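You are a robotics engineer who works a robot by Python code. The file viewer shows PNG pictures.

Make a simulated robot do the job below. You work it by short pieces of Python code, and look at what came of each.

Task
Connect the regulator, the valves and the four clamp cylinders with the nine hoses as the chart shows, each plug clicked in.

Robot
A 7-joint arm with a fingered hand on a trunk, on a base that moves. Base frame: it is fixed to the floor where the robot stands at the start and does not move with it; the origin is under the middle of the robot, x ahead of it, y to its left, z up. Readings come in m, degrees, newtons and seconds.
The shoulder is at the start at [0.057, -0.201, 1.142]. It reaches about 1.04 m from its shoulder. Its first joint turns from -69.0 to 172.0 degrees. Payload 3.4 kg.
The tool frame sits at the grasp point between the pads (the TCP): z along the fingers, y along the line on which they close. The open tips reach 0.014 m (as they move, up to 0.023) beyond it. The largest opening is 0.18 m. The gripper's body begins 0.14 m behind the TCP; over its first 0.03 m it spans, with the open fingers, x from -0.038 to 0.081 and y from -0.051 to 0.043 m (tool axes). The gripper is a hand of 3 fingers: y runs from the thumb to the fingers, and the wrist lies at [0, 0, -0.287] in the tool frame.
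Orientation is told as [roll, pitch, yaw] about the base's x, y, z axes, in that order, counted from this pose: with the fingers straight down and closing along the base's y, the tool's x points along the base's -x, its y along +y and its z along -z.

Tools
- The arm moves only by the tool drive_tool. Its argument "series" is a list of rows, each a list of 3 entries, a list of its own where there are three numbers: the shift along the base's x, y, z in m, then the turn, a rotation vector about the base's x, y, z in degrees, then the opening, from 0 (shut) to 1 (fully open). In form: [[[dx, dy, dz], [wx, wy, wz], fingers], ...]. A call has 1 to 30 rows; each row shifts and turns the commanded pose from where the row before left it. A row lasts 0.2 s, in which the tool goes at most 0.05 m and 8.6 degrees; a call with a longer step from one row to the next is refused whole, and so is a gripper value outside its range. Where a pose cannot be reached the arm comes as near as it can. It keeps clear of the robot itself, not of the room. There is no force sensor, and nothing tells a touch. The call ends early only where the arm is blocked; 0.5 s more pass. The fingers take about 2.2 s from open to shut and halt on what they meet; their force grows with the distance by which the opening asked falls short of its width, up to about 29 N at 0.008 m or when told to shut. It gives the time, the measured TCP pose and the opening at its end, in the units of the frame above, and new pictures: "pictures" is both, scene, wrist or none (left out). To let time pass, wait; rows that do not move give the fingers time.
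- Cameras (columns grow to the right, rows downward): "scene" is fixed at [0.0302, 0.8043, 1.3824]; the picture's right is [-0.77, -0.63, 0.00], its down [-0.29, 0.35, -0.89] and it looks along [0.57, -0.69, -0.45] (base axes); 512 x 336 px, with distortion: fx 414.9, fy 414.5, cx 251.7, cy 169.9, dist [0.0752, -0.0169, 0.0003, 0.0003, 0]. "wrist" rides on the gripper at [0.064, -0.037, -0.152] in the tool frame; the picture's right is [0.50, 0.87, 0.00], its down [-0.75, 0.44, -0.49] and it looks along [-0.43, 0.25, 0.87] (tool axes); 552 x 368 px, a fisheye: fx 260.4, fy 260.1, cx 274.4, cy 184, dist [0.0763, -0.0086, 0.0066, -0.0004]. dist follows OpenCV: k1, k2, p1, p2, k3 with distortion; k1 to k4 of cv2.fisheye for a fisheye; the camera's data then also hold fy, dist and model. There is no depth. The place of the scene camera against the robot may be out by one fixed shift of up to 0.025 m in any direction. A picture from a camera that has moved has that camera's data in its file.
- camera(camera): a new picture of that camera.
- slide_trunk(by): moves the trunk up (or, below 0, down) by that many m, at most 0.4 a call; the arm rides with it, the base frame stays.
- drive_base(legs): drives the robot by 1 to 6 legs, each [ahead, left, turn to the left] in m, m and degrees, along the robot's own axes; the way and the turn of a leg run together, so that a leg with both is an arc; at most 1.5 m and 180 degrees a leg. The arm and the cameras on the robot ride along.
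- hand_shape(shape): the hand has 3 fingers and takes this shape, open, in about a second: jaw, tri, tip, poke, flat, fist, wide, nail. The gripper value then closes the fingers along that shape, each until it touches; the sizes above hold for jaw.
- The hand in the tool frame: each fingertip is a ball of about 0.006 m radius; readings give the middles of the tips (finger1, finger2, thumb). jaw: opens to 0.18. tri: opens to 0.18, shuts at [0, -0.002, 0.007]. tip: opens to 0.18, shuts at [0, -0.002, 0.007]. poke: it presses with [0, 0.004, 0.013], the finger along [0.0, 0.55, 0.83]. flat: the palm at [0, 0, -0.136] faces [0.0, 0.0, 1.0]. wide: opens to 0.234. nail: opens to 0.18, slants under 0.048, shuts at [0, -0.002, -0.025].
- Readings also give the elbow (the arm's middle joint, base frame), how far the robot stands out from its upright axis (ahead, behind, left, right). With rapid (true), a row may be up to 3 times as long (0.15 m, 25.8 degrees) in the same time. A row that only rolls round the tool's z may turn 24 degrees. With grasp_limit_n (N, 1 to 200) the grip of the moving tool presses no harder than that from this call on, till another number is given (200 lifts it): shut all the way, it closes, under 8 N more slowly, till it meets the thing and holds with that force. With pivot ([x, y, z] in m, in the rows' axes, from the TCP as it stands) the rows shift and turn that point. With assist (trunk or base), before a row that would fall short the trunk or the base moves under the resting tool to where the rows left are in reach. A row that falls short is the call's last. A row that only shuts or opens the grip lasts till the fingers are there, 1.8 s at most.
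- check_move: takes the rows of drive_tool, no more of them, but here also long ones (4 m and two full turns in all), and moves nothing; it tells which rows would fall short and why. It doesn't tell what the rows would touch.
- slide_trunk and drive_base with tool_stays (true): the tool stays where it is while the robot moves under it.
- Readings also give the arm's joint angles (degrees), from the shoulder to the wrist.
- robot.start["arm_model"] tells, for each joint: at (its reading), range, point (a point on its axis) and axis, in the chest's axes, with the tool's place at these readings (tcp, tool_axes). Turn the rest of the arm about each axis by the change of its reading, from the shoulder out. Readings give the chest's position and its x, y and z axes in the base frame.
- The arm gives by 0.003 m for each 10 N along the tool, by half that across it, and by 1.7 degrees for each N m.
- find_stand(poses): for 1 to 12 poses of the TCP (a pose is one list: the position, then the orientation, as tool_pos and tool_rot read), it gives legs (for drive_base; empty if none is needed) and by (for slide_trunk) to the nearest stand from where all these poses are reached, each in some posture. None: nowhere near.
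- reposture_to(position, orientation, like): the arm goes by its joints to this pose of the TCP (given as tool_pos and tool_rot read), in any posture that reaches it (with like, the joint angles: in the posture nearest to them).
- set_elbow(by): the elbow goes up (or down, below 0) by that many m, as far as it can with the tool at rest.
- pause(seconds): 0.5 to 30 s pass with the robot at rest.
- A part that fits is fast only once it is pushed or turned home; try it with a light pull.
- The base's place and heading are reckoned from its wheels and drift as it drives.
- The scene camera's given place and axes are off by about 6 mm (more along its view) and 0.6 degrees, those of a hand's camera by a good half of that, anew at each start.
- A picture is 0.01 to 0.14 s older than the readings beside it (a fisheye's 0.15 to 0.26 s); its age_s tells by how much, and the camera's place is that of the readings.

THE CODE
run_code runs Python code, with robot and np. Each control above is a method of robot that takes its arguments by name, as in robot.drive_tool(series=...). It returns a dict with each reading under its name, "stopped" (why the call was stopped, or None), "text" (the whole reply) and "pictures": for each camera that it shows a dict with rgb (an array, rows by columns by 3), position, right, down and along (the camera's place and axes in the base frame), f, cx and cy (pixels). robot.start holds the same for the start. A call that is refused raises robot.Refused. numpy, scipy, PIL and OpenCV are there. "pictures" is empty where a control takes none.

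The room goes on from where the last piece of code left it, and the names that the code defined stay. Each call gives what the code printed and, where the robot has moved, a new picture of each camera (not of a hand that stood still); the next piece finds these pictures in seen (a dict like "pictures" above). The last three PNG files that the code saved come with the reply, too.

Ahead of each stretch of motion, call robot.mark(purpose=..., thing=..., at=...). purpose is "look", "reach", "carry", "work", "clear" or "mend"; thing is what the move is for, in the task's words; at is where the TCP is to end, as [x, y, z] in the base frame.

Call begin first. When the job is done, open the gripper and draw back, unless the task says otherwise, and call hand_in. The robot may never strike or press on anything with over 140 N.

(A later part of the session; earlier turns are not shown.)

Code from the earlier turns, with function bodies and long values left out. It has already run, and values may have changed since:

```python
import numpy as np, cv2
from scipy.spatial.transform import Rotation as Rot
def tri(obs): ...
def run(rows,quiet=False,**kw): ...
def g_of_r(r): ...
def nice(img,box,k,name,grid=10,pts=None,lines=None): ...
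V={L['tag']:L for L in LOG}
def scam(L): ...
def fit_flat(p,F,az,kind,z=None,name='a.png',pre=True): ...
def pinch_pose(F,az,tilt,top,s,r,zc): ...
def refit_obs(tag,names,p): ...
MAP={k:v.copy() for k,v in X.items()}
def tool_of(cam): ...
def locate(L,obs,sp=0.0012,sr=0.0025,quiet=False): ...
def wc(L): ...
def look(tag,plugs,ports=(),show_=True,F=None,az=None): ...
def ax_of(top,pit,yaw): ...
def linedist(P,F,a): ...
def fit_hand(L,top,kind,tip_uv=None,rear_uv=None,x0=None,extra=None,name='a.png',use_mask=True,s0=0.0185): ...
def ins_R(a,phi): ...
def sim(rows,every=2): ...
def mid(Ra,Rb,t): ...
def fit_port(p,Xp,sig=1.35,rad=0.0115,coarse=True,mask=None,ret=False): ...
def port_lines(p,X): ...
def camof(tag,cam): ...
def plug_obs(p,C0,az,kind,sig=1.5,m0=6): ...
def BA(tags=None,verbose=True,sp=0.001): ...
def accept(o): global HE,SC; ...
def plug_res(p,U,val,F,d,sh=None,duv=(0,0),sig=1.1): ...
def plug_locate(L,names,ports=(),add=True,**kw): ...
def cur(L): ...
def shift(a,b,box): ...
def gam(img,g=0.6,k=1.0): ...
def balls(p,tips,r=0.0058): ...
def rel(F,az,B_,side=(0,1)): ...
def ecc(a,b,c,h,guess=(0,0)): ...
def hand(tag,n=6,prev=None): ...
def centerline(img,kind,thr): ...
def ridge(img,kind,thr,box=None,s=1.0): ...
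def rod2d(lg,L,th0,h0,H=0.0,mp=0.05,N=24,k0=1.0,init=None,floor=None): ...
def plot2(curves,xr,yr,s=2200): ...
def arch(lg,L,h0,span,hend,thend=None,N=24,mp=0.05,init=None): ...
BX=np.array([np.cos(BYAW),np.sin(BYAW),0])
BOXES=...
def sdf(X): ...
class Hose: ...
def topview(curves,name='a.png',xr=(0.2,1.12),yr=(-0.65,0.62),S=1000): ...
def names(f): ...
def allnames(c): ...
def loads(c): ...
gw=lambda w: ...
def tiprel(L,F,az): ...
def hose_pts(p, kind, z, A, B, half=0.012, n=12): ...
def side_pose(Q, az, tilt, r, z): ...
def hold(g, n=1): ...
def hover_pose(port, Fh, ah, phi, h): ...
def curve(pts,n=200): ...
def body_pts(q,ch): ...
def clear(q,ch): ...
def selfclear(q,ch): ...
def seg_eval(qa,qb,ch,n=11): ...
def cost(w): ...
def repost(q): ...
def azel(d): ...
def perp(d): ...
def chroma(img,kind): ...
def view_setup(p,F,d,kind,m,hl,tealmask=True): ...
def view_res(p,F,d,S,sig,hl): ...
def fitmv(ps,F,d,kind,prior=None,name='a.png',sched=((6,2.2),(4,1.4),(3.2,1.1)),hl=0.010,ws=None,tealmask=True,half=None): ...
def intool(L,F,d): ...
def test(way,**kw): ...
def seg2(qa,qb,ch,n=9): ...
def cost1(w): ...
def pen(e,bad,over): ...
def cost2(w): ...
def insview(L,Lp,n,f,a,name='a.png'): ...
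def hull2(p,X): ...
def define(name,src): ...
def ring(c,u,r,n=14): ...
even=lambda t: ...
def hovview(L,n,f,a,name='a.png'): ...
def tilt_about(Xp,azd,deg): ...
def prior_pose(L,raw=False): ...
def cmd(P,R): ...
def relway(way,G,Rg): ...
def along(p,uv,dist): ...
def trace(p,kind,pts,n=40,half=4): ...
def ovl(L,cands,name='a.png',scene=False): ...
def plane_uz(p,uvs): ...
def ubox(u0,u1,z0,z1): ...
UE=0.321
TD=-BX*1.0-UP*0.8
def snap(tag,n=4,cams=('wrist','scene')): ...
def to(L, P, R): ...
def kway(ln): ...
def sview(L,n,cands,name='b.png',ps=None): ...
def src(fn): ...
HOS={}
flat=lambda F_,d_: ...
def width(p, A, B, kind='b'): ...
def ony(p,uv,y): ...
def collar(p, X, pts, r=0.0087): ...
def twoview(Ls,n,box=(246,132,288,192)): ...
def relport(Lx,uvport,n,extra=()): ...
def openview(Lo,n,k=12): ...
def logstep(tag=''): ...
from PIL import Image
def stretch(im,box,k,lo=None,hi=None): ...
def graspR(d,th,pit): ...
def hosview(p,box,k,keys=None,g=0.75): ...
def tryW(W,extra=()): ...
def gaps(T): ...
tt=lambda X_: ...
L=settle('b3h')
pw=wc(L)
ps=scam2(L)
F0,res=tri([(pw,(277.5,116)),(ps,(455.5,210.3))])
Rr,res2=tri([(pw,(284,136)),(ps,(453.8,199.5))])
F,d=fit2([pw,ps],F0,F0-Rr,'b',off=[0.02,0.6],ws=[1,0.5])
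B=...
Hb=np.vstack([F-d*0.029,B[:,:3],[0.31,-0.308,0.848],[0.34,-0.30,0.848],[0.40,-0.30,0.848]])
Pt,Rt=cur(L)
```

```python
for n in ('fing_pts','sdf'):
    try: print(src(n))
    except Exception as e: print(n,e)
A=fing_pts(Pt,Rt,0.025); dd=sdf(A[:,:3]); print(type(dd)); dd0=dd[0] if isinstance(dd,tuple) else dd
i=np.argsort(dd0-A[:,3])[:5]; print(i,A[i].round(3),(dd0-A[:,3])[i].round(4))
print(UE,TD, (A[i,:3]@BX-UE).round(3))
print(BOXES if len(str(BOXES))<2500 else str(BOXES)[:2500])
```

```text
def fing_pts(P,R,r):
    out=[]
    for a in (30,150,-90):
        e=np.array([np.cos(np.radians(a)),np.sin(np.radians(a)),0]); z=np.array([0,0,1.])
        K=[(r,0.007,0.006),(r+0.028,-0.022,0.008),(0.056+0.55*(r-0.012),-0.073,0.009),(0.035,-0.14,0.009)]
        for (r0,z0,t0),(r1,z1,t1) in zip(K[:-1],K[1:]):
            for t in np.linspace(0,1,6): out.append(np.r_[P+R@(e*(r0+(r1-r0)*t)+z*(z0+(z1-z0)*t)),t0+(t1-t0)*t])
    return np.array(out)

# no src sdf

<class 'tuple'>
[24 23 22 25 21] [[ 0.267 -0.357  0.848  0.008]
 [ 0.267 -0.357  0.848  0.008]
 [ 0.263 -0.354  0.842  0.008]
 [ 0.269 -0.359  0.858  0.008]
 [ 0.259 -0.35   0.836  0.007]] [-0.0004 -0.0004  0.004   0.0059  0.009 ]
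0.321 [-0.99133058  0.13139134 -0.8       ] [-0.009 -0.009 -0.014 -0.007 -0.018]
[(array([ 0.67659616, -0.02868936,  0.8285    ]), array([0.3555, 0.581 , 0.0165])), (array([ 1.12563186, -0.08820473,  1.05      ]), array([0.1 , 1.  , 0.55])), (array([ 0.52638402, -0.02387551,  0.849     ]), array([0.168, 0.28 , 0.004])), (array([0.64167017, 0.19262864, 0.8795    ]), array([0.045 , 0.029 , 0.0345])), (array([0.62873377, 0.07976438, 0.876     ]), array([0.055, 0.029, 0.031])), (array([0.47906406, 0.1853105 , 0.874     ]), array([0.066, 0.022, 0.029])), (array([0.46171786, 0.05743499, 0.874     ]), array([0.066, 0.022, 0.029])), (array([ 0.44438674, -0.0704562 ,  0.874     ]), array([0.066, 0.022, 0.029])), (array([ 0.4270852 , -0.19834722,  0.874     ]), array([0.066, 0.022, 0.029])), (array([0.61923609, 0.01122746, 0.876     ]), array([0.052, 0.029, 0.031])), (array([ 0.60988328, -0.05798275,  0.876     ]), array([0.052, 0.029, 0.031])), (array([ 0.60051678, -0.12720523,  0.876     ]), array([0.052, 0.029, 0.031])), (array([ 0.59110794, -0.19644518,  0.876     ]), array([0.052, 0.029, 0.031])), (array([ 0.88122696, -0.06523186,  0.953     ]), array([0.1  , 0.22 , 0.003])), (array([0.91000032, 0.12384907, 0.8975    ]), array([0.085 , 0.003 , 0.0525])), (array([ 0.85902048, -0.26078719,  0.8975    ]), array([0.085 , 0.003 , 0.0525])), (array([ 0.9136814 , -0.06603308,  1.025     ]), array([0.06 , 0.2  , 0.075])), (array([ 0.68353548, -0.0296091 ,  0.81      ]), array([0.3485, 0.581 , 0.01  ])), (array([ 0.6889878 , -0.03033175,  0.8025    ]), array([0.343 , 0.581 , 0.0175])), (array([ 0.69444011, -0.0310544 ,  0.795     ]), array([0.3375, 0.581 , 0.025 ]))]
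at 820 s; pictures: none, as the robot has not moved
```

```python
for th in (168,171,174):
  for pit in (17,19,21):
    Rg=graspR(d,th,pit); Pg=encl_pose(F,d,Rg,0.0145)
    Rm=Rot.from_matrix([Rt,Rg]).mean().as_matrix()
    way=[to(L,np.array([0.2215,-0.314,0.818]),Rm)+(g_of_r(0.023),),to(L,Pg-Rg[:,2]*0.024,Rg)+(g_of_r(0.021),),to(L,Pg,Rg)+(g_of_r(0.020),)]
    rows=plan2(way,box=2,v=0.02); pc=np.array(pathclear(rows,allh()))
    print(th,pit,Pg.round(3),np.round(azel(Rg[:,2])),ok(rows)[0],pc[:,0],pc[:,1])
```

```text
168 17 [ 0.224 -0.307  0.775] [145. -77.] True [12 12 12 11  8  8  9 10 12] [ 0  1  5  9 10  8  3  1 -1]
168 19 [ 0.223 -0.307  0.775] [141. -79.] True [12 12 12 11  8  8  9 10 12] [ 0  1  5  9 11 11  6  4  2]
168 21 [ 0.223 -0.307  0.775] [135. -81.] True [12 12 12 11  8  8  8 10 11] [ 0  1  5 10 13 13  8  6  5]
171 17 [ 0.224 -0.307  0.775] [141. -77.] True [12 12 11  9  7  9 10 12] [0 1 6 8 7 4 3 2]
171 19 [ 0.223 -0.307  0.775] [136. -78.] True [12 12 11  9  7  9  9 12] [0 1 6 9 9 7 6 5]
171 21 [ 0.223 -0.307  0.775] [129. -80.] True [12 12 11  9  7  8  9 11] [ 0  1  6 10 11 10  9  8]
174 17 [ 0.224 -0.307  0.775] [137. -76.] True [12 12 11  8  7  9 10 12] [0 1 5 7 4 2 1 2]
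174 19 [ 0.223 -0.307  0.775] [132. -78.] True [12 12 11  8  7  9 10 12] [0 1 6 8 6 4 4 4]
174 21 [ 0.223 -0.307  0.775] [124. -79.] True [12 12 11  8  7  8  9 11] [0 1 6 9 9 7 6 7]
at 820 s; pictures: scene, wrist
```

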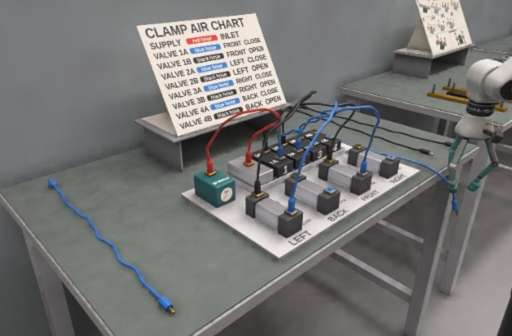

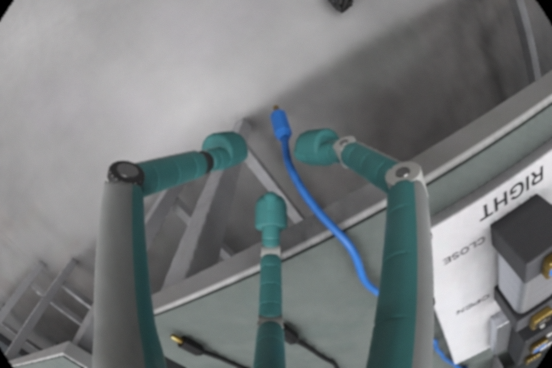

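```python
Rg=graspR(d,171,18); Pg=encl_pose(F,d,Rg,0.0145)
Rm=Rot.from_matrix([Rt,Rg]).mean().as_matrix()
way=[to(L,np.array([0.2215,-0.314,0.818]),Rm)+(g_of_r(0.023),),to(L,Pg-Rg[:,2]*0.024,Rg)+(g_of_r(0.021),),to(L,Pg,Rg)+(g_of_r(0.020),)]
rows=plan2(way,box=2,v=0.02); assert ok(rows)[0]
robot.mark(purpose='reach',thing='blue plug for VALVE 3A',at=way[-1][0].round(3).tolist())
run(rows+hold(g_of_r(0.020),1)); L2=still('reach'); pw=wc(L2); ps2=scam2(L2)
F2,d2=fit2([pw,ps2],F,d,'b',off=[0.02,0.6],ws=[1,0.5],sched=((6,2.2),(4,1.4),(2.8,0.95)),prior=lambda F_,d_:(F_-F)/0.003); intool(L2,F2,d2)
```

```text
t 821.4 stopped None pos [0.2217, -0.3128, 0.775] rot [-10.5, 6.6, -99.2] w 0.0283 | err mm [-2.3 -0.3 -1.4] deg [-0.14 -0.03 -0.18]
   q [51.8, 84.1, -105.0, 106.6, 80.4, -46.2, 31.6] elbow [0.0393, -0.3905, 1.3513] tip r [21.  20.1 20.3] z [7.  7.3 6.8]
cap shift [-1.49 -0.71] rms 0.18
F [ 0.2155 -0.3027  0.755 ] az,el [160.3 -64.2] sd [0.1 0.4 1.3] [0.8 0.7] rad/off [0.   0.   0.   0.03 0.3  0.29] cost 10
in tool: s 16.1 off [0.1 0.7] alpha 15.0 dir -95
at 821 s; pictures: scene, wrist, a.png
```

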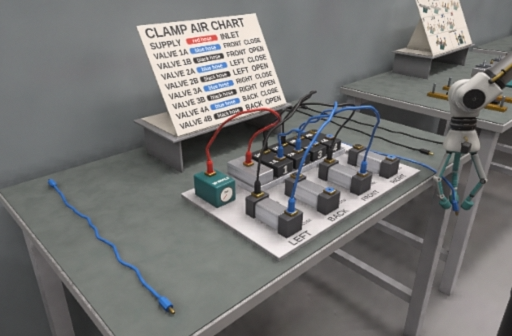

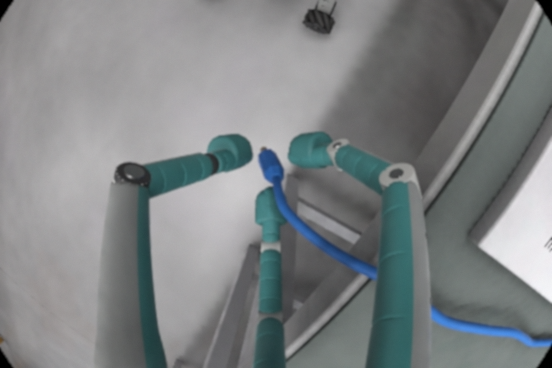

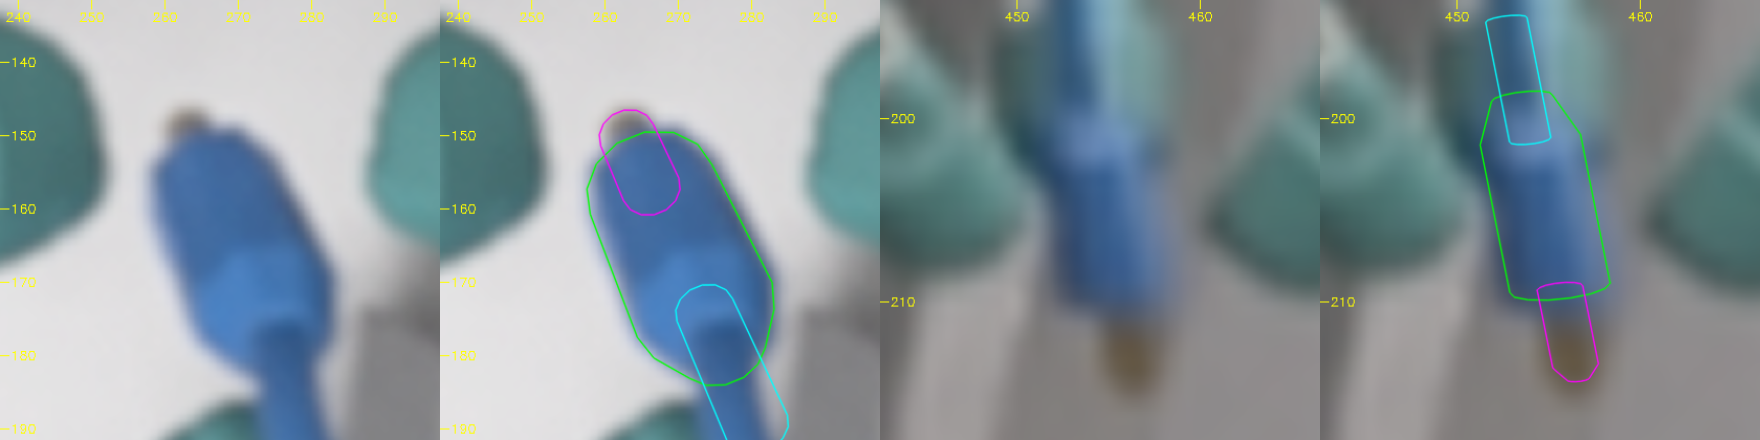

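```python
L3=light(L2,F2,d2,s=0.013)
```

```text
shift [-0.8  0.7 -3.4]
t 822.0 stopped None pos [0.2214, -0.3122, 0.7726] rot [-10.5, 6.6, -99.2] w 0.0235 | err mm [-1.8 -0.4 -0.4] deg [-0.14 -0.03 -0.18]
   q [51.5, 83.9, -105.1, 106.3, 80.3, -45.8, 31.6] elbow [0.0388, -0.3889, 1.3436] tip r [17.8 17.4 18.6] z [6.7 7.5 6.2]
t 823.6 stopped None pos [0.2217, -0.3126, 0.7722] rot [-10.5, 6.6, -99.2] w 0.0134 | err mm [-1.5 -0.8 -0.8] deg [-0.14 -0.03 -0.18]
   q [51.5, 83.8, -105.1, 106.2, 80.3, -45.7, 31.5] elbow [0.0388, -0.3889, 1.3436] tip r [11.8 11.4 10.9] z [7.  6.5 7.4]
tips r [11.8 11.4 10.9] az off [-2. -1.  1.]
at 824 s; pictures: scene, wrist, a.png
```

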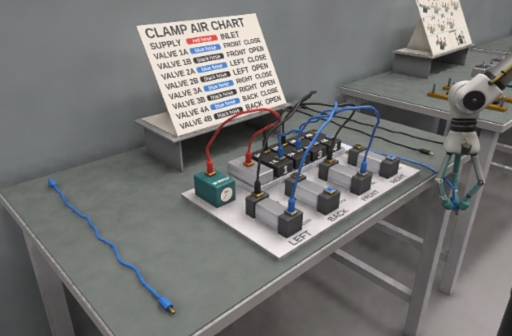

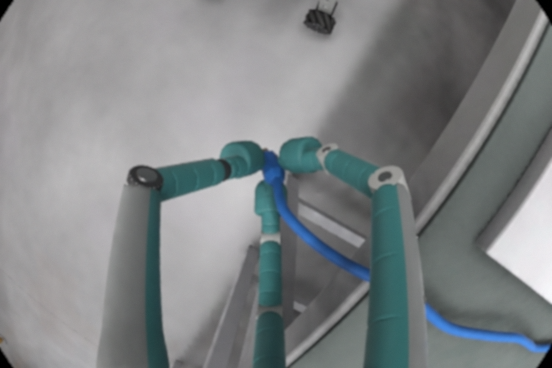

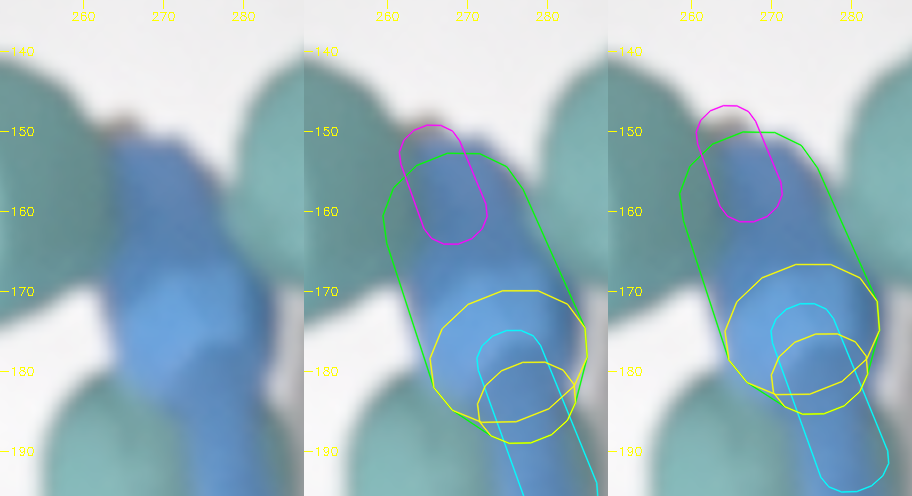

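```python
f,a=fa2(L3,14,14.5,0); print(f,a)
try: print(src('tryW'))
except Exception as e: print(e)
HOS.pop('B',None)
for the in (50,58,66):
    W=[((0.222,-0.305,0.89),thR(165)),((0.30,-0.275,1.01),thR(135)),((0.43,-0.228,1.04),insR(a,97)),((0.54,-0.175,1.02),insR(a,the+12)),hov('3A',f,a,the)]
    way=[cmd(np.array(P,float),R)+(0,) for P,R in W]
    print(the); rows=prep(way,box=3,v=0.04)
print(hov('3A',f,a,58)[0])
```

```text
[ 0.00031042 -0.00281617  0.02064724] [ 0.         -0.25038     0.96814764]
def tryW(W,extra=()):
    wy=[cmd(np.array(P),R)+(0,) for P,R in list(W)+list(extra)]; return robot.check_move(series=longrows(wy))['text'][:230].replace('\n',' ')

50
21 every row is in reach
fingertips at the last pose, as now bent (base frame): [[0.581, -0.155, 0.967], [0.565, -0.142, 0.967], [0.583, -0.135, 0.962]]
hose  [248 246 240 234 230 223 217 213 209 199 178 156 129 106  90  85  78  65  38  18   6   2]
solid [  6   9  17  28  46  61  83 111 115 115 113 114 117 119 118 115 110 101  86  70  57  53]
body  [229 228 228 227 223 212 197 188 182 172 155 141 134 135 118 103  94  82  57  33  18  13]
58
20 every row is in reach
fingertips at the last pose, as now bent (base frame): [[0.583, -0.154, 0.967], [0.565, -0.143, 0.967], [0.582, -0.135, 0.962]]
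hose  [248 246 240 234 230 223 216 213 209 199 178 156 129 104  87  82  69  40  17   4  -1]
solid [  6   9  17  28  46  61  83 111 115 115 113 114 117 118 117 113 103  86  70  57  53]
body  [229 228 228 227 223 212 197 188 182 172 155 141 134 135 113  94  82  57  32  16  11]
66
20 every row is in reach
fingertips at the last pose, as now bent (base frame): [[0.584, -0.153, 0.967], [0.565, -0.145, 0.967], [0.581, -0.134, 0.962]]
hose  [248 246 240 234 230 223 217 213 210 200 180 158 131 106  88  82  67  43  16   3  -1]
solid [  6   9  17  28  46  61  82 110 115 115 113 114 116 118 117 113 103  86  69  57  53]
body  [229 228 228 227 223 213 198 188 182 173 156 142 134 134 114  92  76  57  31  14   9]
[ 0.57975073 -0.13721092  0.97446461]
at 824 s; pictures: scene, wrist
```

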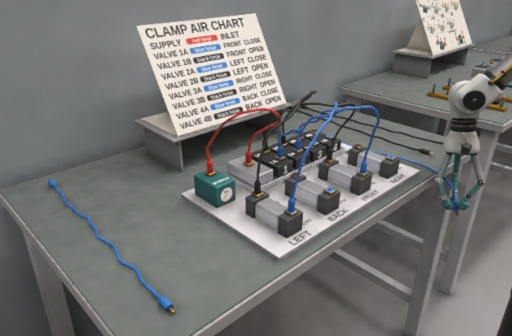

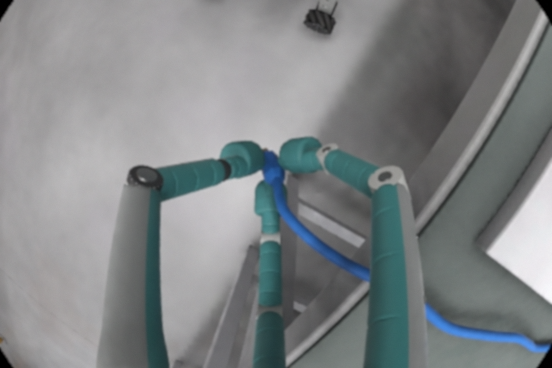

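```python
def clr(n,f,a,th,h=-0.014,r=0.011):
    P,R=hov(n,f,a,th,h=h); A=fing_pts(P,R,r); A[:,3]+=np.tile([0.001,0.003,0.004,0.003]+[0]*14,3); out={}
    for k,v in HOS.items():
        X=polypts(v,8); D=np.linalg.norm(A[:,None,:3]-X[None],axis=2).min(1)-A[:,3]-0.003
        if D.min()<0.04: out[k]=(round(D.min()*1e3),'f1 f2 th'.split()[D.argmin()//18])
    return out
for th in range(10,130,10):
    P,R=hov('3A',f,a,th)
    print(th,clr('3A',f,a,th),clr('3A',f,a,th,h=0.028),tryW([(P,R)])[:60])
for k in ('H2','K2','H1','K1'): print(k,HOS[k][:8].round(3).tolist())
```

```text
10 {'H2': (20, 'f2'), 'K2': (33, 'f2')} {'H2': (32, 'f2'), 'K2': (33, 'f2')} would fall short: row 1 (row 1: joint 6, 7 at its end (1 is 
20 {'H2': (22, 'f2'), 'K2': (24, 'th')} {'H2': (35, 'f2'), 'K2': (30, 'th')} would fall short: row 1 (row 1: joint 6, 7 at its end (1 is 
30 {'H2': (26, 'f2'), 'K2': (12, 'th')} {'H2': (39, 'f2'), 'K2': (20, 'th')} would fall short: row 1 (row 1: joint 6, 7 at its end (1 is 
40 {'H2': (32, 'f2'), 'K2': (5, 'th')} {'K2': (9, 'th')} every row is in reach fingertips at the last pose, as now be
50 {'H2': (28, 'th'), 'K2': (1, 'th')} {'H2': (38, 'th'), 'K2': (0, 'th')} every row is in reach fingertips at the last pose, as now be
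60 {'H2': (19, 'th'), 'K2': (-2, 'th')} {'H2': (31, 'th'), 'K2': (-3, 'th')} every row is in reach fingertips at the last pose, as now be
70 {'H2': (10, 'th'), 'K2': (0, 'th')} {'H2': (25, 'th'), 'K2': (-2, 'th')} every row is in reach fingertips at the last pose, as now be
80 {'H2': (1, 'th'), 'K2': (7, 'th')} {'H2': (19, 'th'), 'K2': (2, 'th')} every row is in reach fingertips at the last pose, as now be
90 {'H2': (-6, 'th'), 'K2': (18, 'th')} {'H2': (14, 'th'), 'K2': (9, 'th')} every row is in reach fingertips at the last pose, as now be
100 {'H2': (-11, 'th'), 'K2': (29, 'th')} {'H2': (11, 'th'), 'K2': (19, 'th')} every row is in reach fingertips at the last pose, as now be
110 {'H2': (-5, 'th'), 'K2': (36, 'f1')} {'H2': (10, 'th'), 'K2': (30, 'th')} every row is in reach fingertips at the last pose, as now be
120 {'H2': (2, 'th'), 'K2': (34, 'f1')} {'H2': (12, 'th')} every row is in reach fingertips at the last pose, as now be
H2 [[0.588, -0.07, 0.941], [0.584, -0.068, 0.964], [0.571, -0.066, 0.984], [0.554, -0.064, 1.0], [0.534, -0.061, 1.012], [0.518, -0.056, 1.029], [0.5, -0.049, 1.043], [0.482, -0.04, 1.054]]
K2 [[0.646, -0.078, 0.94], [0.645, -0.078, 1.0], [0.6, -0.06, 1.08], [0.55, -0.01, 1.125], [0.53, 0.06, 1.11], [0.53, 0.13, 1.06], [0.53, 0.17, 0.99], [0.53, 0.178, 0.937]]
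H1 [[0.597, -0.001, 0.941], [0.596, 0.008, 0.962], [0.586, 0.019, 0.98], [0.567, 0.025, 0.992], [0.547, 0.028, 1.003], [0.526, 0.031, 1.014], [0.507, 0.036, 1.028], [0.492, 0.045, 1.044]]
K1 [[0.656, -0.009, 0.941], [0.652, -0.003, 0.964], [0.642, 0.0, 0.985], [0.625, 0.003, 1.002], [0.607, 0.007, 1.018], [0.591, 0.014, 1.034], [0.574, 0.021, 1.049], [0.554, 0.029, 1.061]]
at 824 s; pictures: scene, wrist
```

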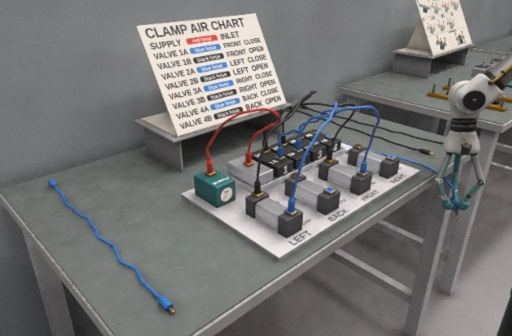

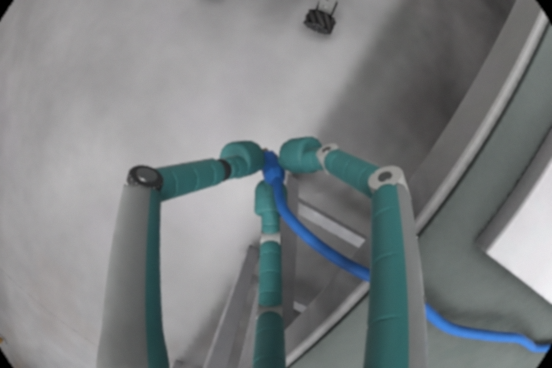

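```python
print(list(V.keys())[-25:])
ps=scam(L3)
hosview_im=hosview(ps,(200,75,410,235),8); Image.fromarray(np.vstack([nice(gam(ps['rgb'],0.75,1.1),(200,75,410,235),6,None,20)])).save('a.png'); Image.fromarray(hosview(ps,(200,75,410,235),6)).save('b.png')
```

```text
['pre2B', 'drop', 'k1rec', 'k1rec2', 'pin0', 'pin1', 'lift', 'laid', 'k1h', 'top', 'top2', 'drop2', 'k1rec3', 'k1hh', 'hov2B', 'o2B', 'k1h2', 'hovLO', 'loose', 'loose2', 'oLO', 'pin2', 'b3e', 'far', 'b3h']
at 824 s; pictures: a.png, b.png
```

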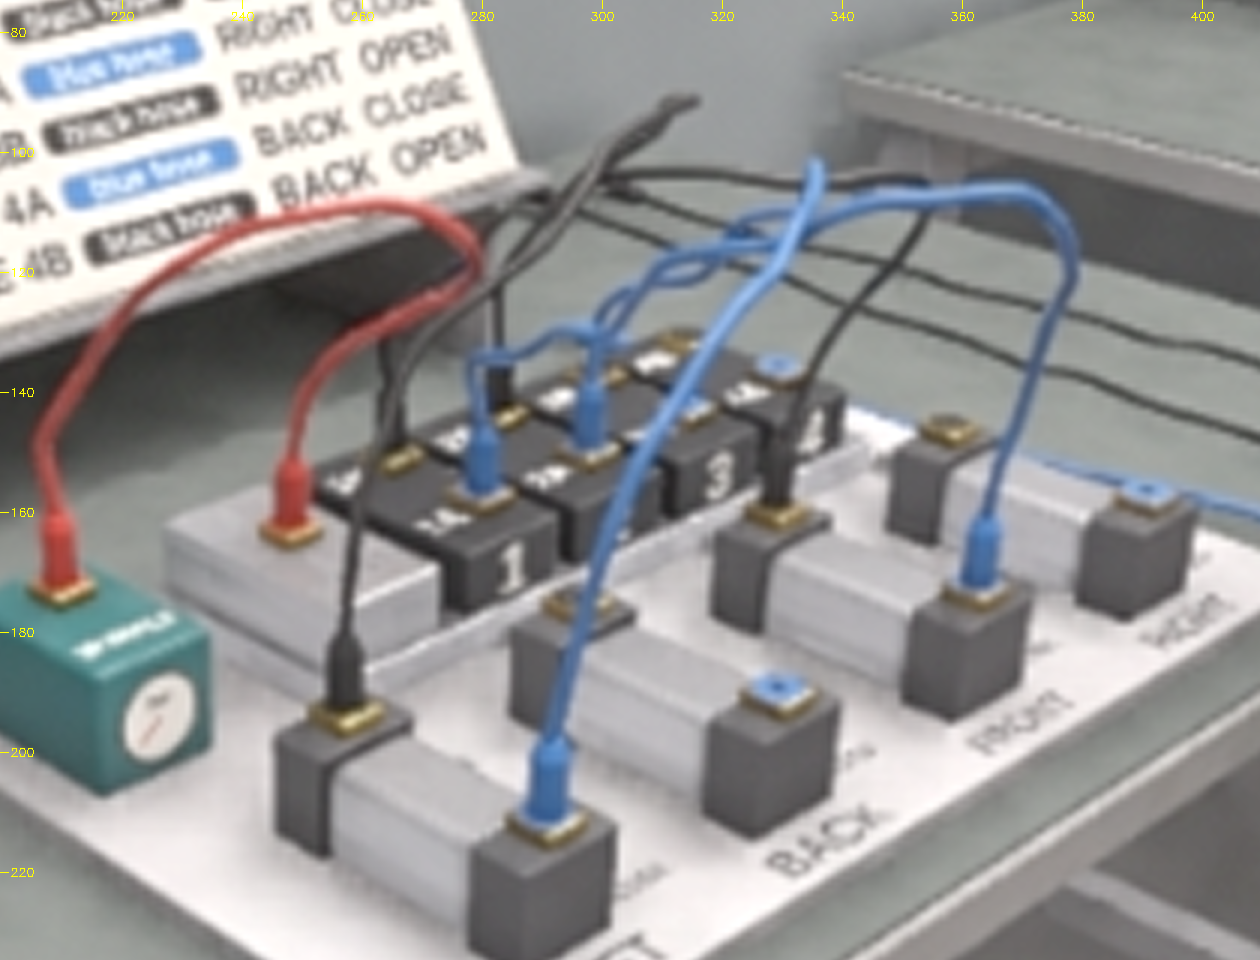

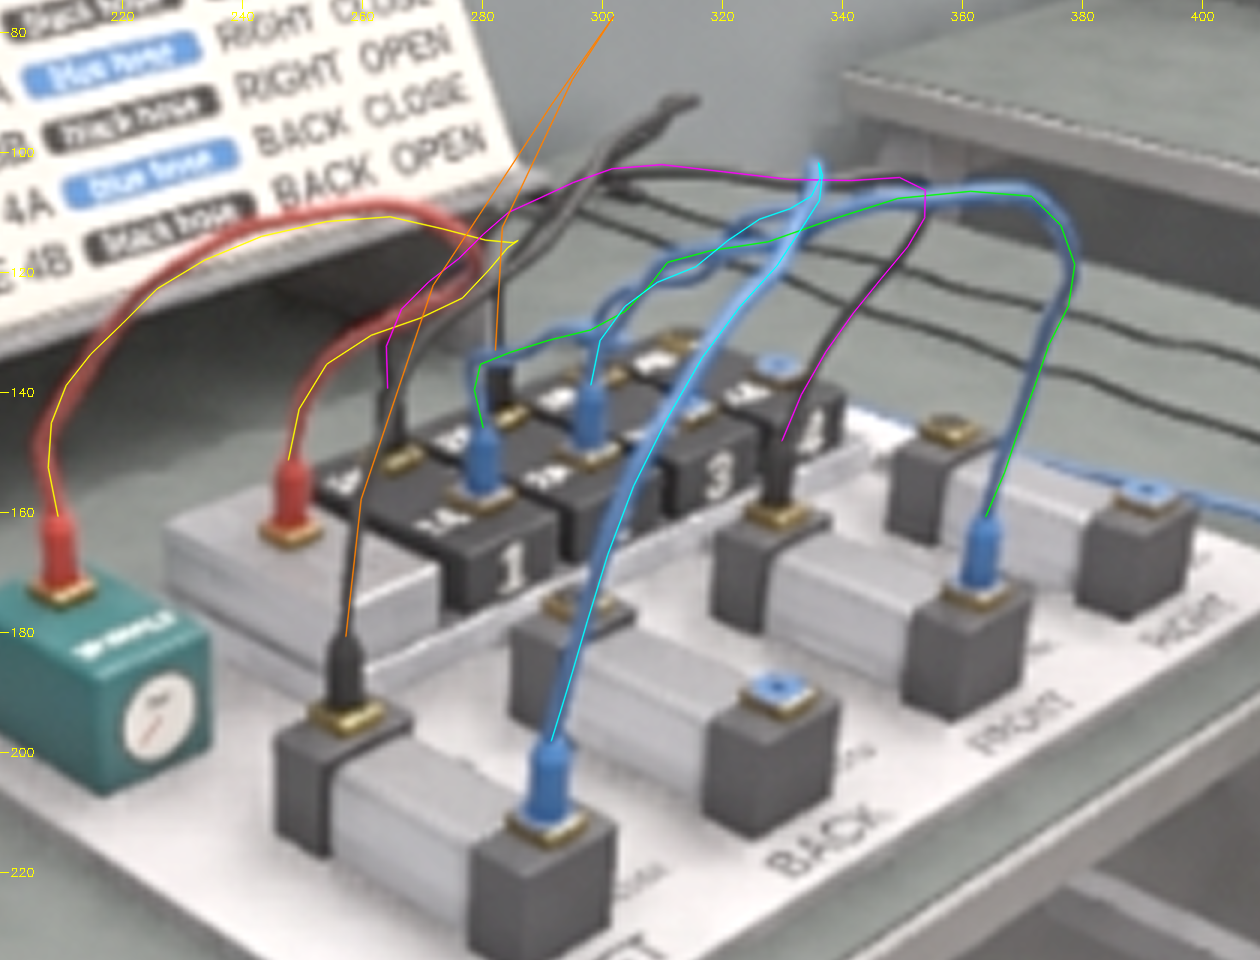

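```python
E=[(282.5,133),(282.5,124),(285,119),(290,115),(297,108),(303,100),(310,94),(315,91),(310,92),(300,101),(293,110),(283,121),(272,128),(266,135),(262,150),(259,168),(257.5,180)]
K2n=curvefit([[0.646,-0.078,0.94],[0.645,-0.078,0.98],[0.58,-0.05,1.06],[0.51,-0.01,1.11],[0.50,0.06,1.08],[0.52,0.13,1.03],[0.53,0.17,0.99],[0.53,0.178,0.937]],[(ps,E)],'2B','LO')
print(K2n[:12].round(3).tolist()); HOS['K2']=K2n
ims=[hosview(wc(V[k]),(0,0,552,368),1.6) if False else cv2.resize(hosview(wc(V[k]),(0,0,552,368),2),(920,613)) for k in ('far','oLO')]
Image.fromarray(np.hstack(ims)).save('a.png'); Image.fromarray(hosview(ps,(200,75,410,235),5)).save('b.png')
```

```text
2B LO len 0.524 cost 9.7 apex [0.504 0.015 1.103]
[[0.646, -0.078, 0.941], [0.644, -0.075, 0.964], [0.634, -0.071, 0.985], [0.619, -0.07, 1.003], [0.604, -0.068, 1.022], [0.59, -0.064, 1.041], [0.575, -0.059, 1.058], [0.558, -0.052, 1.074], [0.541, -0.041, 1.086], [0.524, -0.026, 1.095], [0.511, -0.007, 1.101], [0.504, 0.015, 1.103]]
at 824 s; pictures: a.png, b.png
```

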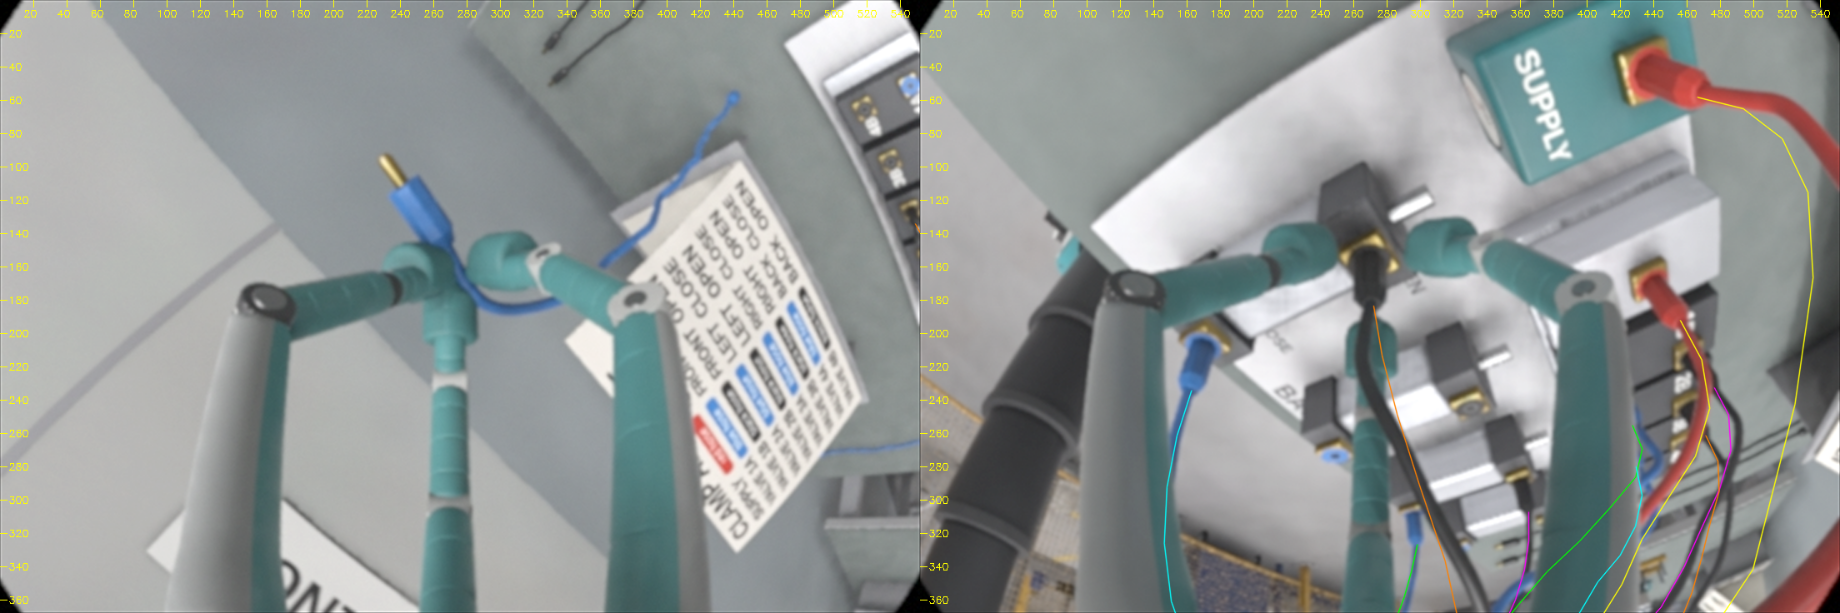

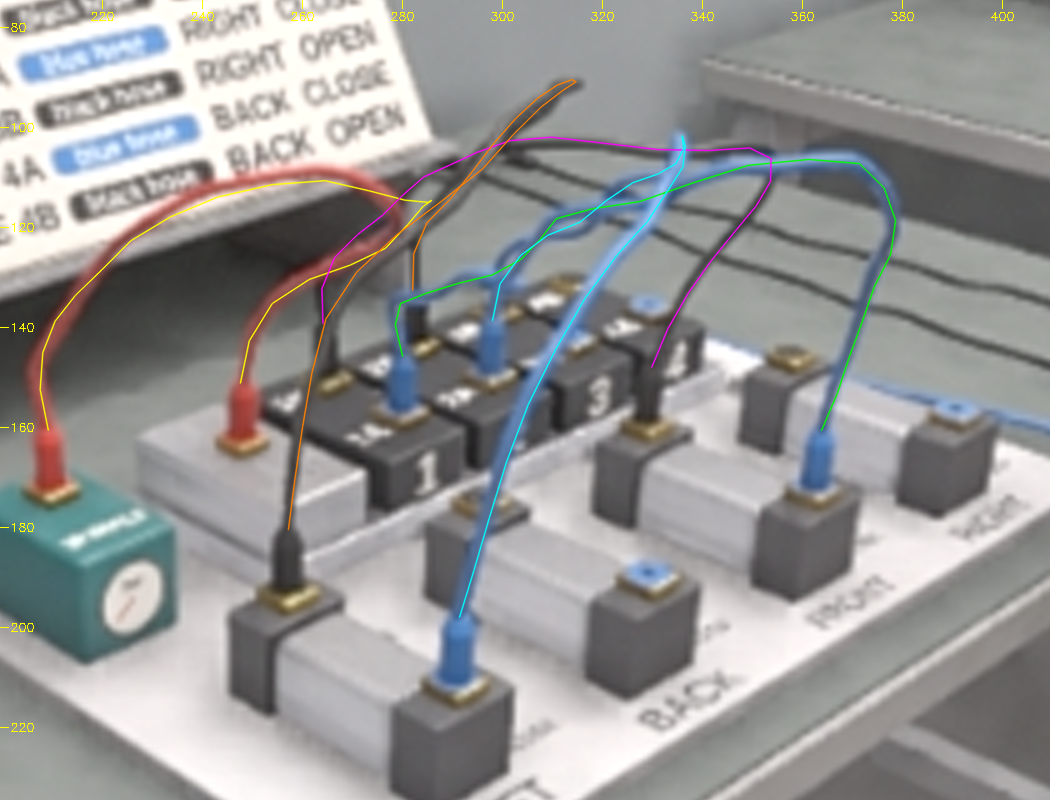

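```python
for the in (32,38,44,50):
    W=[((0.222,-0.305,0.89),thR(165)),((0.30,-0.275,1.01),thR(133)),((0.43,-0.228,1.04),insR(a,92)),((0.535,-0.175,1.02),insR(a,the+14)),hov('3A',f,a,the)]
    print(the,clr('3A',f,a,the),clr('3A',f,a,the,h=0.028),clr('3A',f,a,the,r=0.02),tryW(W,[hov('3A',f,a,the,h=-0.024),hov('3A',f,a,the-10,h=-0.024)])[:120])
```

```text
32 {'H2': (27, 'f2'), 'K2': (17, 'th')} {'H2': (40, 'f2'), 'K2': (28, 'th')} {'H2': (25, 'f2'), 'K2': (15, 'th')} every row is in reach fingertips at the last pose, as now bent (base frame): [[0.576, -0.156, 0.915], [0.568, -0.137, 0.
38 {'H2': (31, 'f2'), 'K2': (10, 'th')} {'K2': (22, 'th')} {'H2': (30, 'f2'), 'K2': (8, 'th')} every row is in reach fingertips at the last pose, as now bent (base frame): [[0.577, -0.156, 0.915], [0.567, -0.138, 0.
44 {'H2': (33, 'th'), 'K2': (4, 'th')} {'K2': (16, 'th')} {'H2': (32, 'th'), 'K2': (1, 'th')} every row is in reach fingertips at the last pose, as now bent (base frame): [[0.578, -0.156, 0.915], [0.566, -0.139, 0.
50 {'H2': (28, 'th'), 'K2': (0, 'th')} {'H2': (38, 'th'), 'K2': (11, 'th')} {'H2': (26, 'th'), 'K2': (-4, 'th')} every row is in reach fingertips at the last pose, as now bent (base frame): [[0.579, -0.156, 0.915], [0.566, -0.14, 0.9
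at 824 s; pictures: scene, wrist
```

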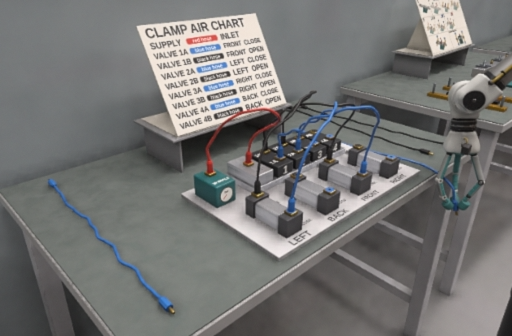

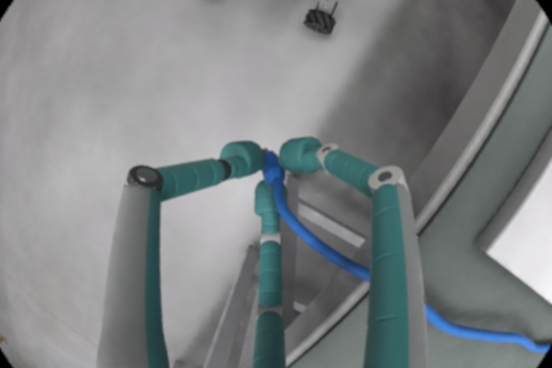

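```python
the=40
W=[((0.222,-0.305,0.89),thR(165)),((0.30,-0.275,1.01),thR(133)),((0.43,-0.228,1.04),insR(a,94)),((0.535,-0.175,1.02),insR(a,the+15)),hov('3A',f,a,the)]
assert tryW(W).startswith('every row')
robot.mark(purpose='carry',thing='blue plug for VALVE 3A',at=cmd(*W[-1])[0].round(3).tolist())
run(hold(0,2),grasp_limit_n=13); print(spiral())
okk=carry([W],'blue plug for VALVE 3A',box=3,v=0.04)
run(hold(0,1),grasp_limit_n=5); print(okk,spiral())
L4=still('hov3A',n=3); aloc(L4,skip=('3A',))
Image.fromarray(np.hstack([cv2.resize(gam(wc(L4)['rgb'],0.7,1.1),(828,552)),nice(gam(scam(L4)['rgb'],0.75,1.1),(260,50,440,188),4,None,20)])).save('b.png')
ovl2(L4,[fa2(L4,12,14,0),fa2(L4,15,14,0)],k=8,g=0.55)
```

```text
t 824.4 stopped None pos [0.2217, -0.3126, 0.7722] rot [-10.5, 6.6, -99.2] w 0.0131 | err mm [-1.5 -0.8 -0.8] deg [-0.14 -0.03 -0.18]
   q [51.5, 83.8, -105.1, 106.2, 80.3, -45.7, 31.5] elbow [0.0388, -0.3889, 1.3436] tip r [12.1 11.4  9.5] z [6.  6.5 5.8]
tips r [12.1 11.4  9.5] az off [-0. -1.  0.]
t 829.4 stopped None pos [0.5788, -0.145, 0.9703] rot [14.6, -0.1, 130.0] w 0.0125 | err mm [-0.8 -2.2 -3. ] deg [ 0.01  0.14 -0.09]
   q [59.1, 35.2, -60.4, 76.4, 61.4, -108.1, 173.2] elbow [0.2812, -0.2093, 1.2425] tip r [10.7 12.1  8.3] z [6.2 6.9 4.8]
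22 tips r [10.7 12.1  8.3] az off [-2. -5.  0.]
t 830.2 stopped None pos [0.5789, -0.145, 0.9703] rot [14.6, 0.0, 130.1] w 0.012 | err mm [-0.7 -2.2 -3. ] deg [-0.06  0.08  0.01]
   q [59.1, 35.3, -60.5, 76.6, 61.4, -108.0, 173.2] elbow [0.2826, -0.2096, 1.2424] tip r [12.7 12.1  9.5] z [7.  6.9 5.4]
True tips r [12.7 12.1  9.5] az off [-5. -5. -2.]
located [ 0.5814 -0.1379  0.9723] vs prior [0.5 1.  1.1] {'BC': 0.3, 'BO': 0.5, 'RC': 0.5, '3B': 0.8, '4A': 1.5, '4B': 0.6}
at 830 s; pictures: scene, wrist, b.png, a.png
```

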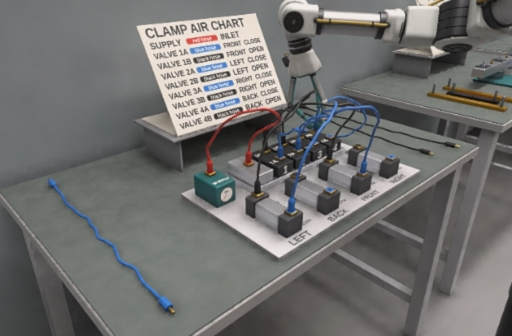

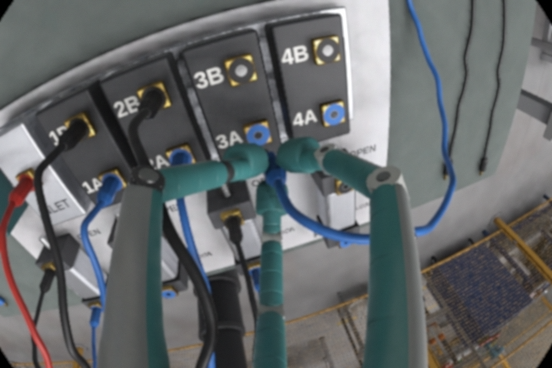

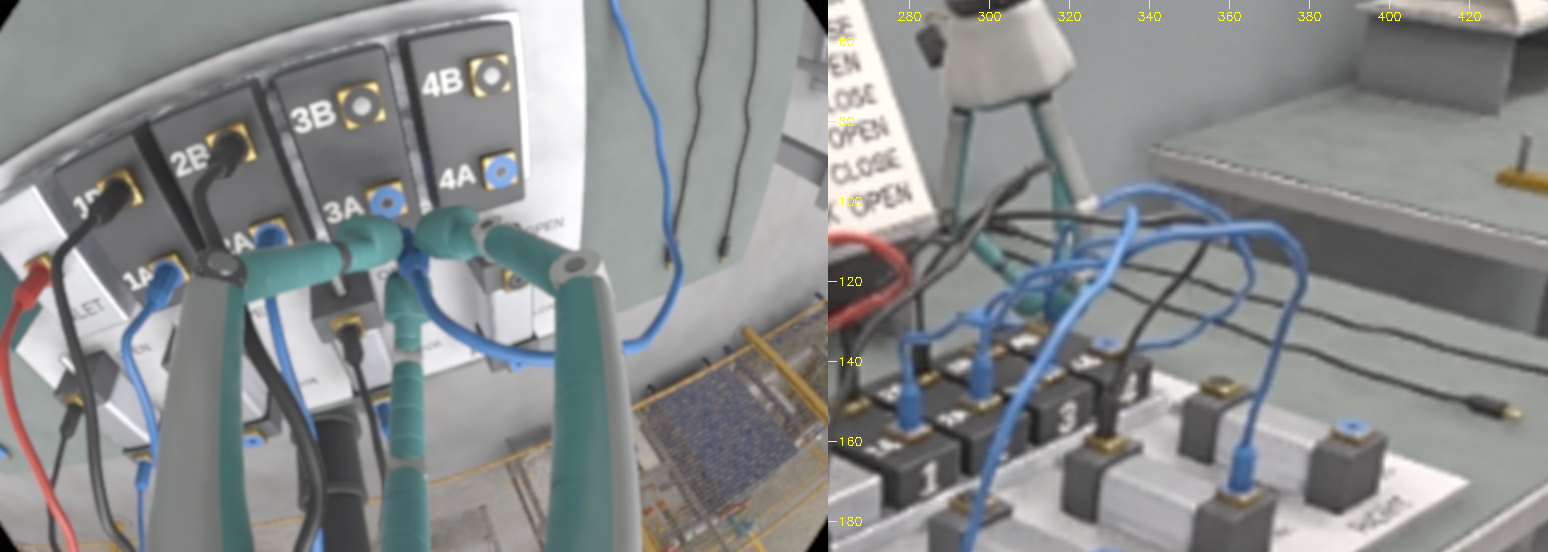

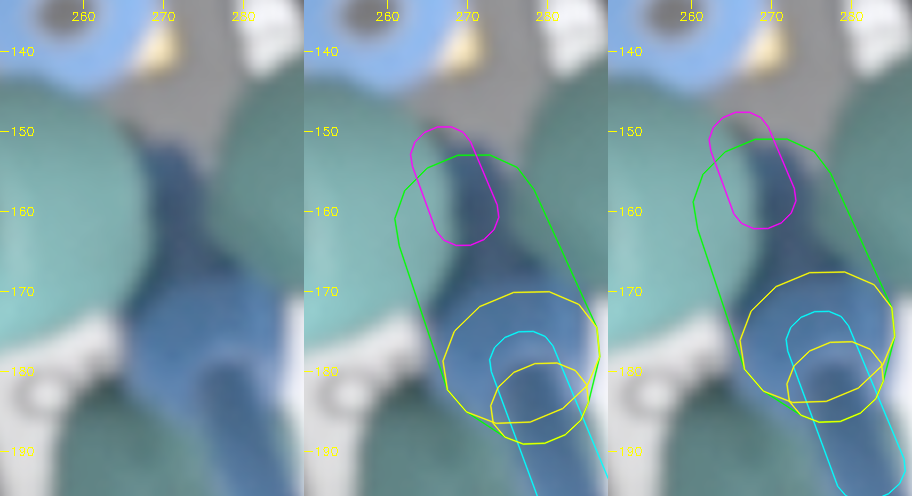

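```python
X=port_seen(L4,'3A'); print(X,(X-MAP['3A'])*1e3)
p=wc(L4); Image.fromarray(np.hstack([nice(gam(p['rgb'],0.5,1.4),(252,138,292,200),14,None,5),nice(stretch(p['rgb'][:,:,:]) if False else gam(p['rgb'],0.8,2.0),(252,138,292,200),14,None,5)])).save('a.png')
sview(L4,'3A',[fa2(L4,13.5,14,0)])
```

```text
[ 0.57990274 -0.13940622  0.91176993] [1.18344199 0.04114146 0.        ]
at 830 s; pictures: a.png, b.png
```

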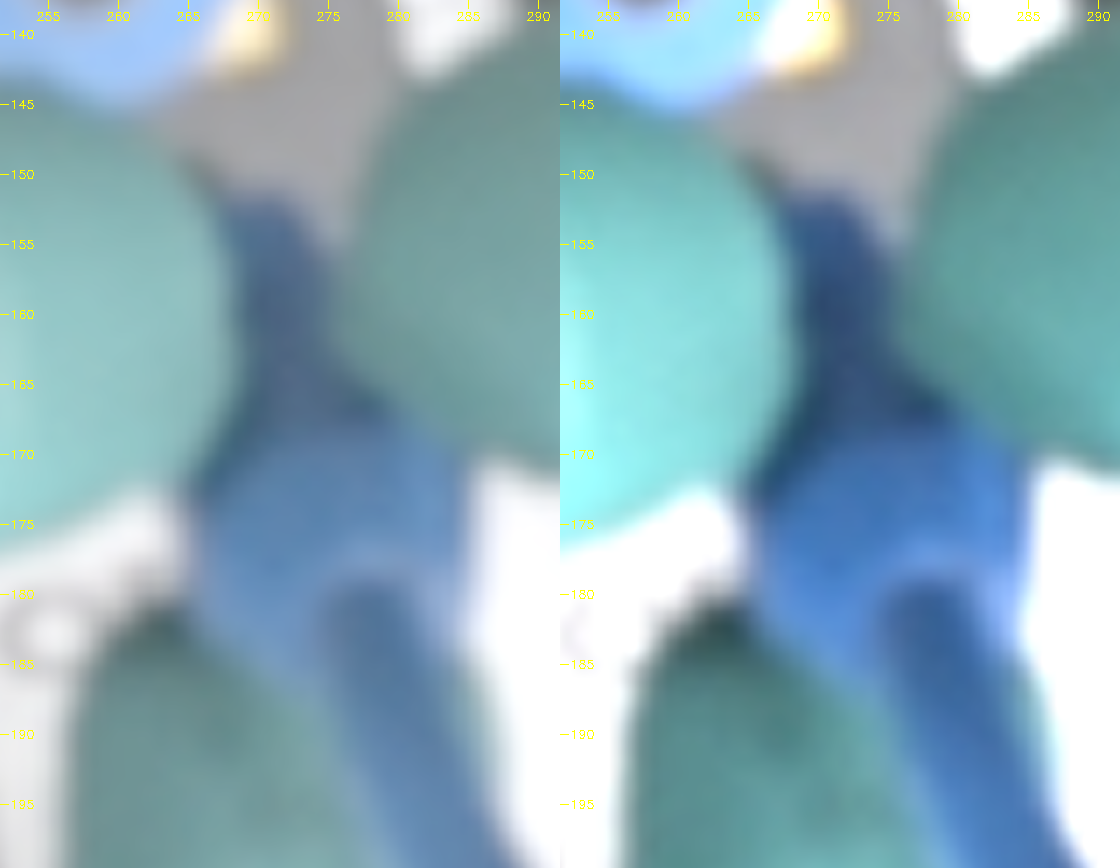

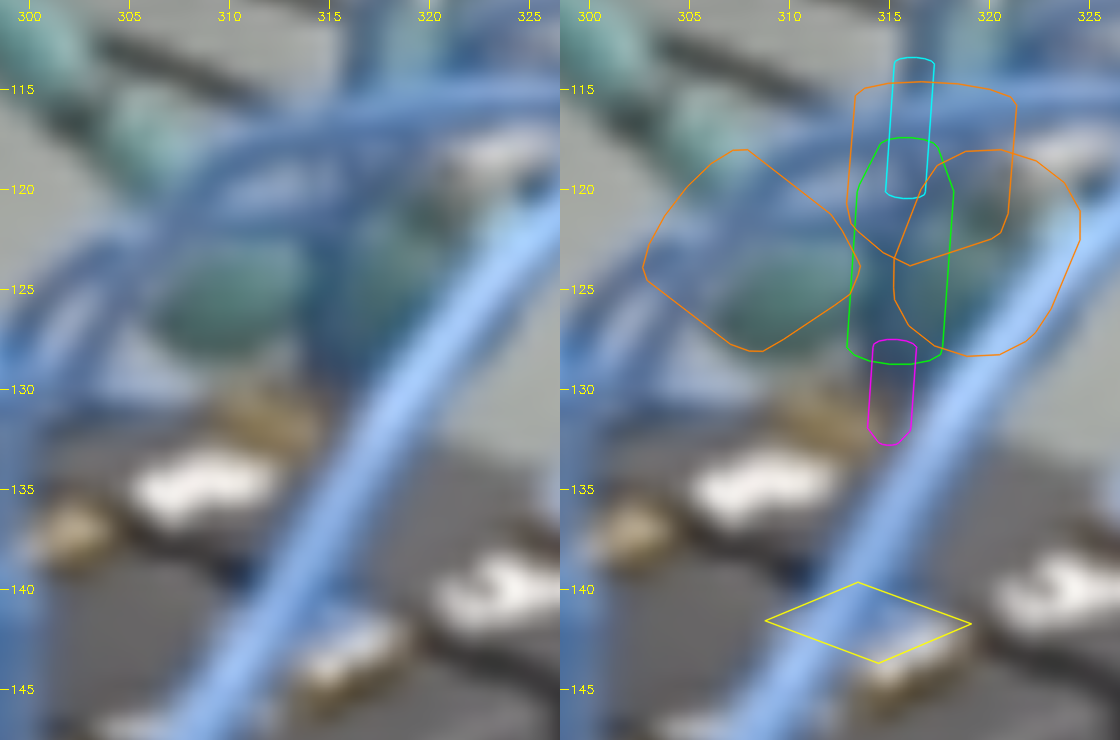

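```python
f,a=edgefit(L4,[(269,151.4),(272,152.0),(265.3,175),(265.6,180),(285,172.5),(285.2,177),(284.6,182)],end=np.array([278.2,182.6]),x0=(14,14,0))
ovl2(L4,[(f,a)],k=11,g=0.55,gain=1.4)
```

```text
s 13.7 pitch 14.0 yaw 0.5 off [-0.1 -0.1] f [ 0.5 -1.4 20. ] res [-0.1 -0.1  0.1  0.  -0.1  0.4 -0.5 -0.7  1.1  0.1 -0.5  0.5 -0.2  0.1]
at 830 s; pictures: a.png
```

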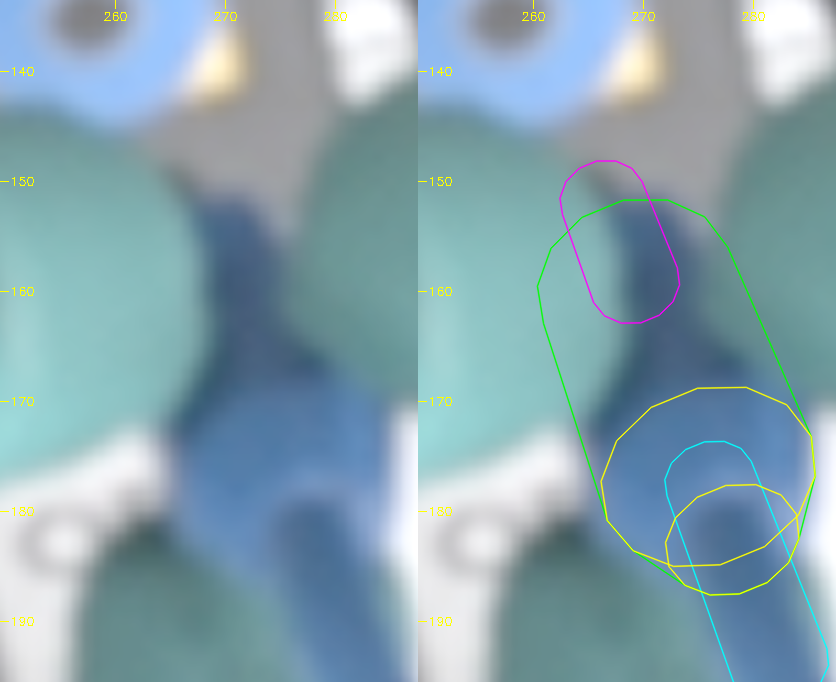

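```python
f,a=edgefit(L4,[(269,151.3),(272,152.2),(274.0,154.8),(275.0,157),(265.3,175),(265.6,180),(285,172.5),(285.2,177),(284.6,182)],end=np.array([278.2,182.6]),tip=np.array([263.2,148.2]),x0=(14,14,0))
ovl2(L4,[(f,a)],k=11,g=0.55,gain=1.4); print(a)
```

```text
s 14.2 pitch 16.4 yaw -0.3 off [-0.5 -0.3] f [-0.1 -2.3 20.4] res [-0.9 -0.5 -0.   0.2  0.1  0.5 -0.1 -1.6 -2.2 -1.4  0.8  0.4  0.   0.4  0.2  0.  -0.9  0.5]
[-0.00466825 -0.28291992  0.95913217]
at 830 s; pictures: a.png
```

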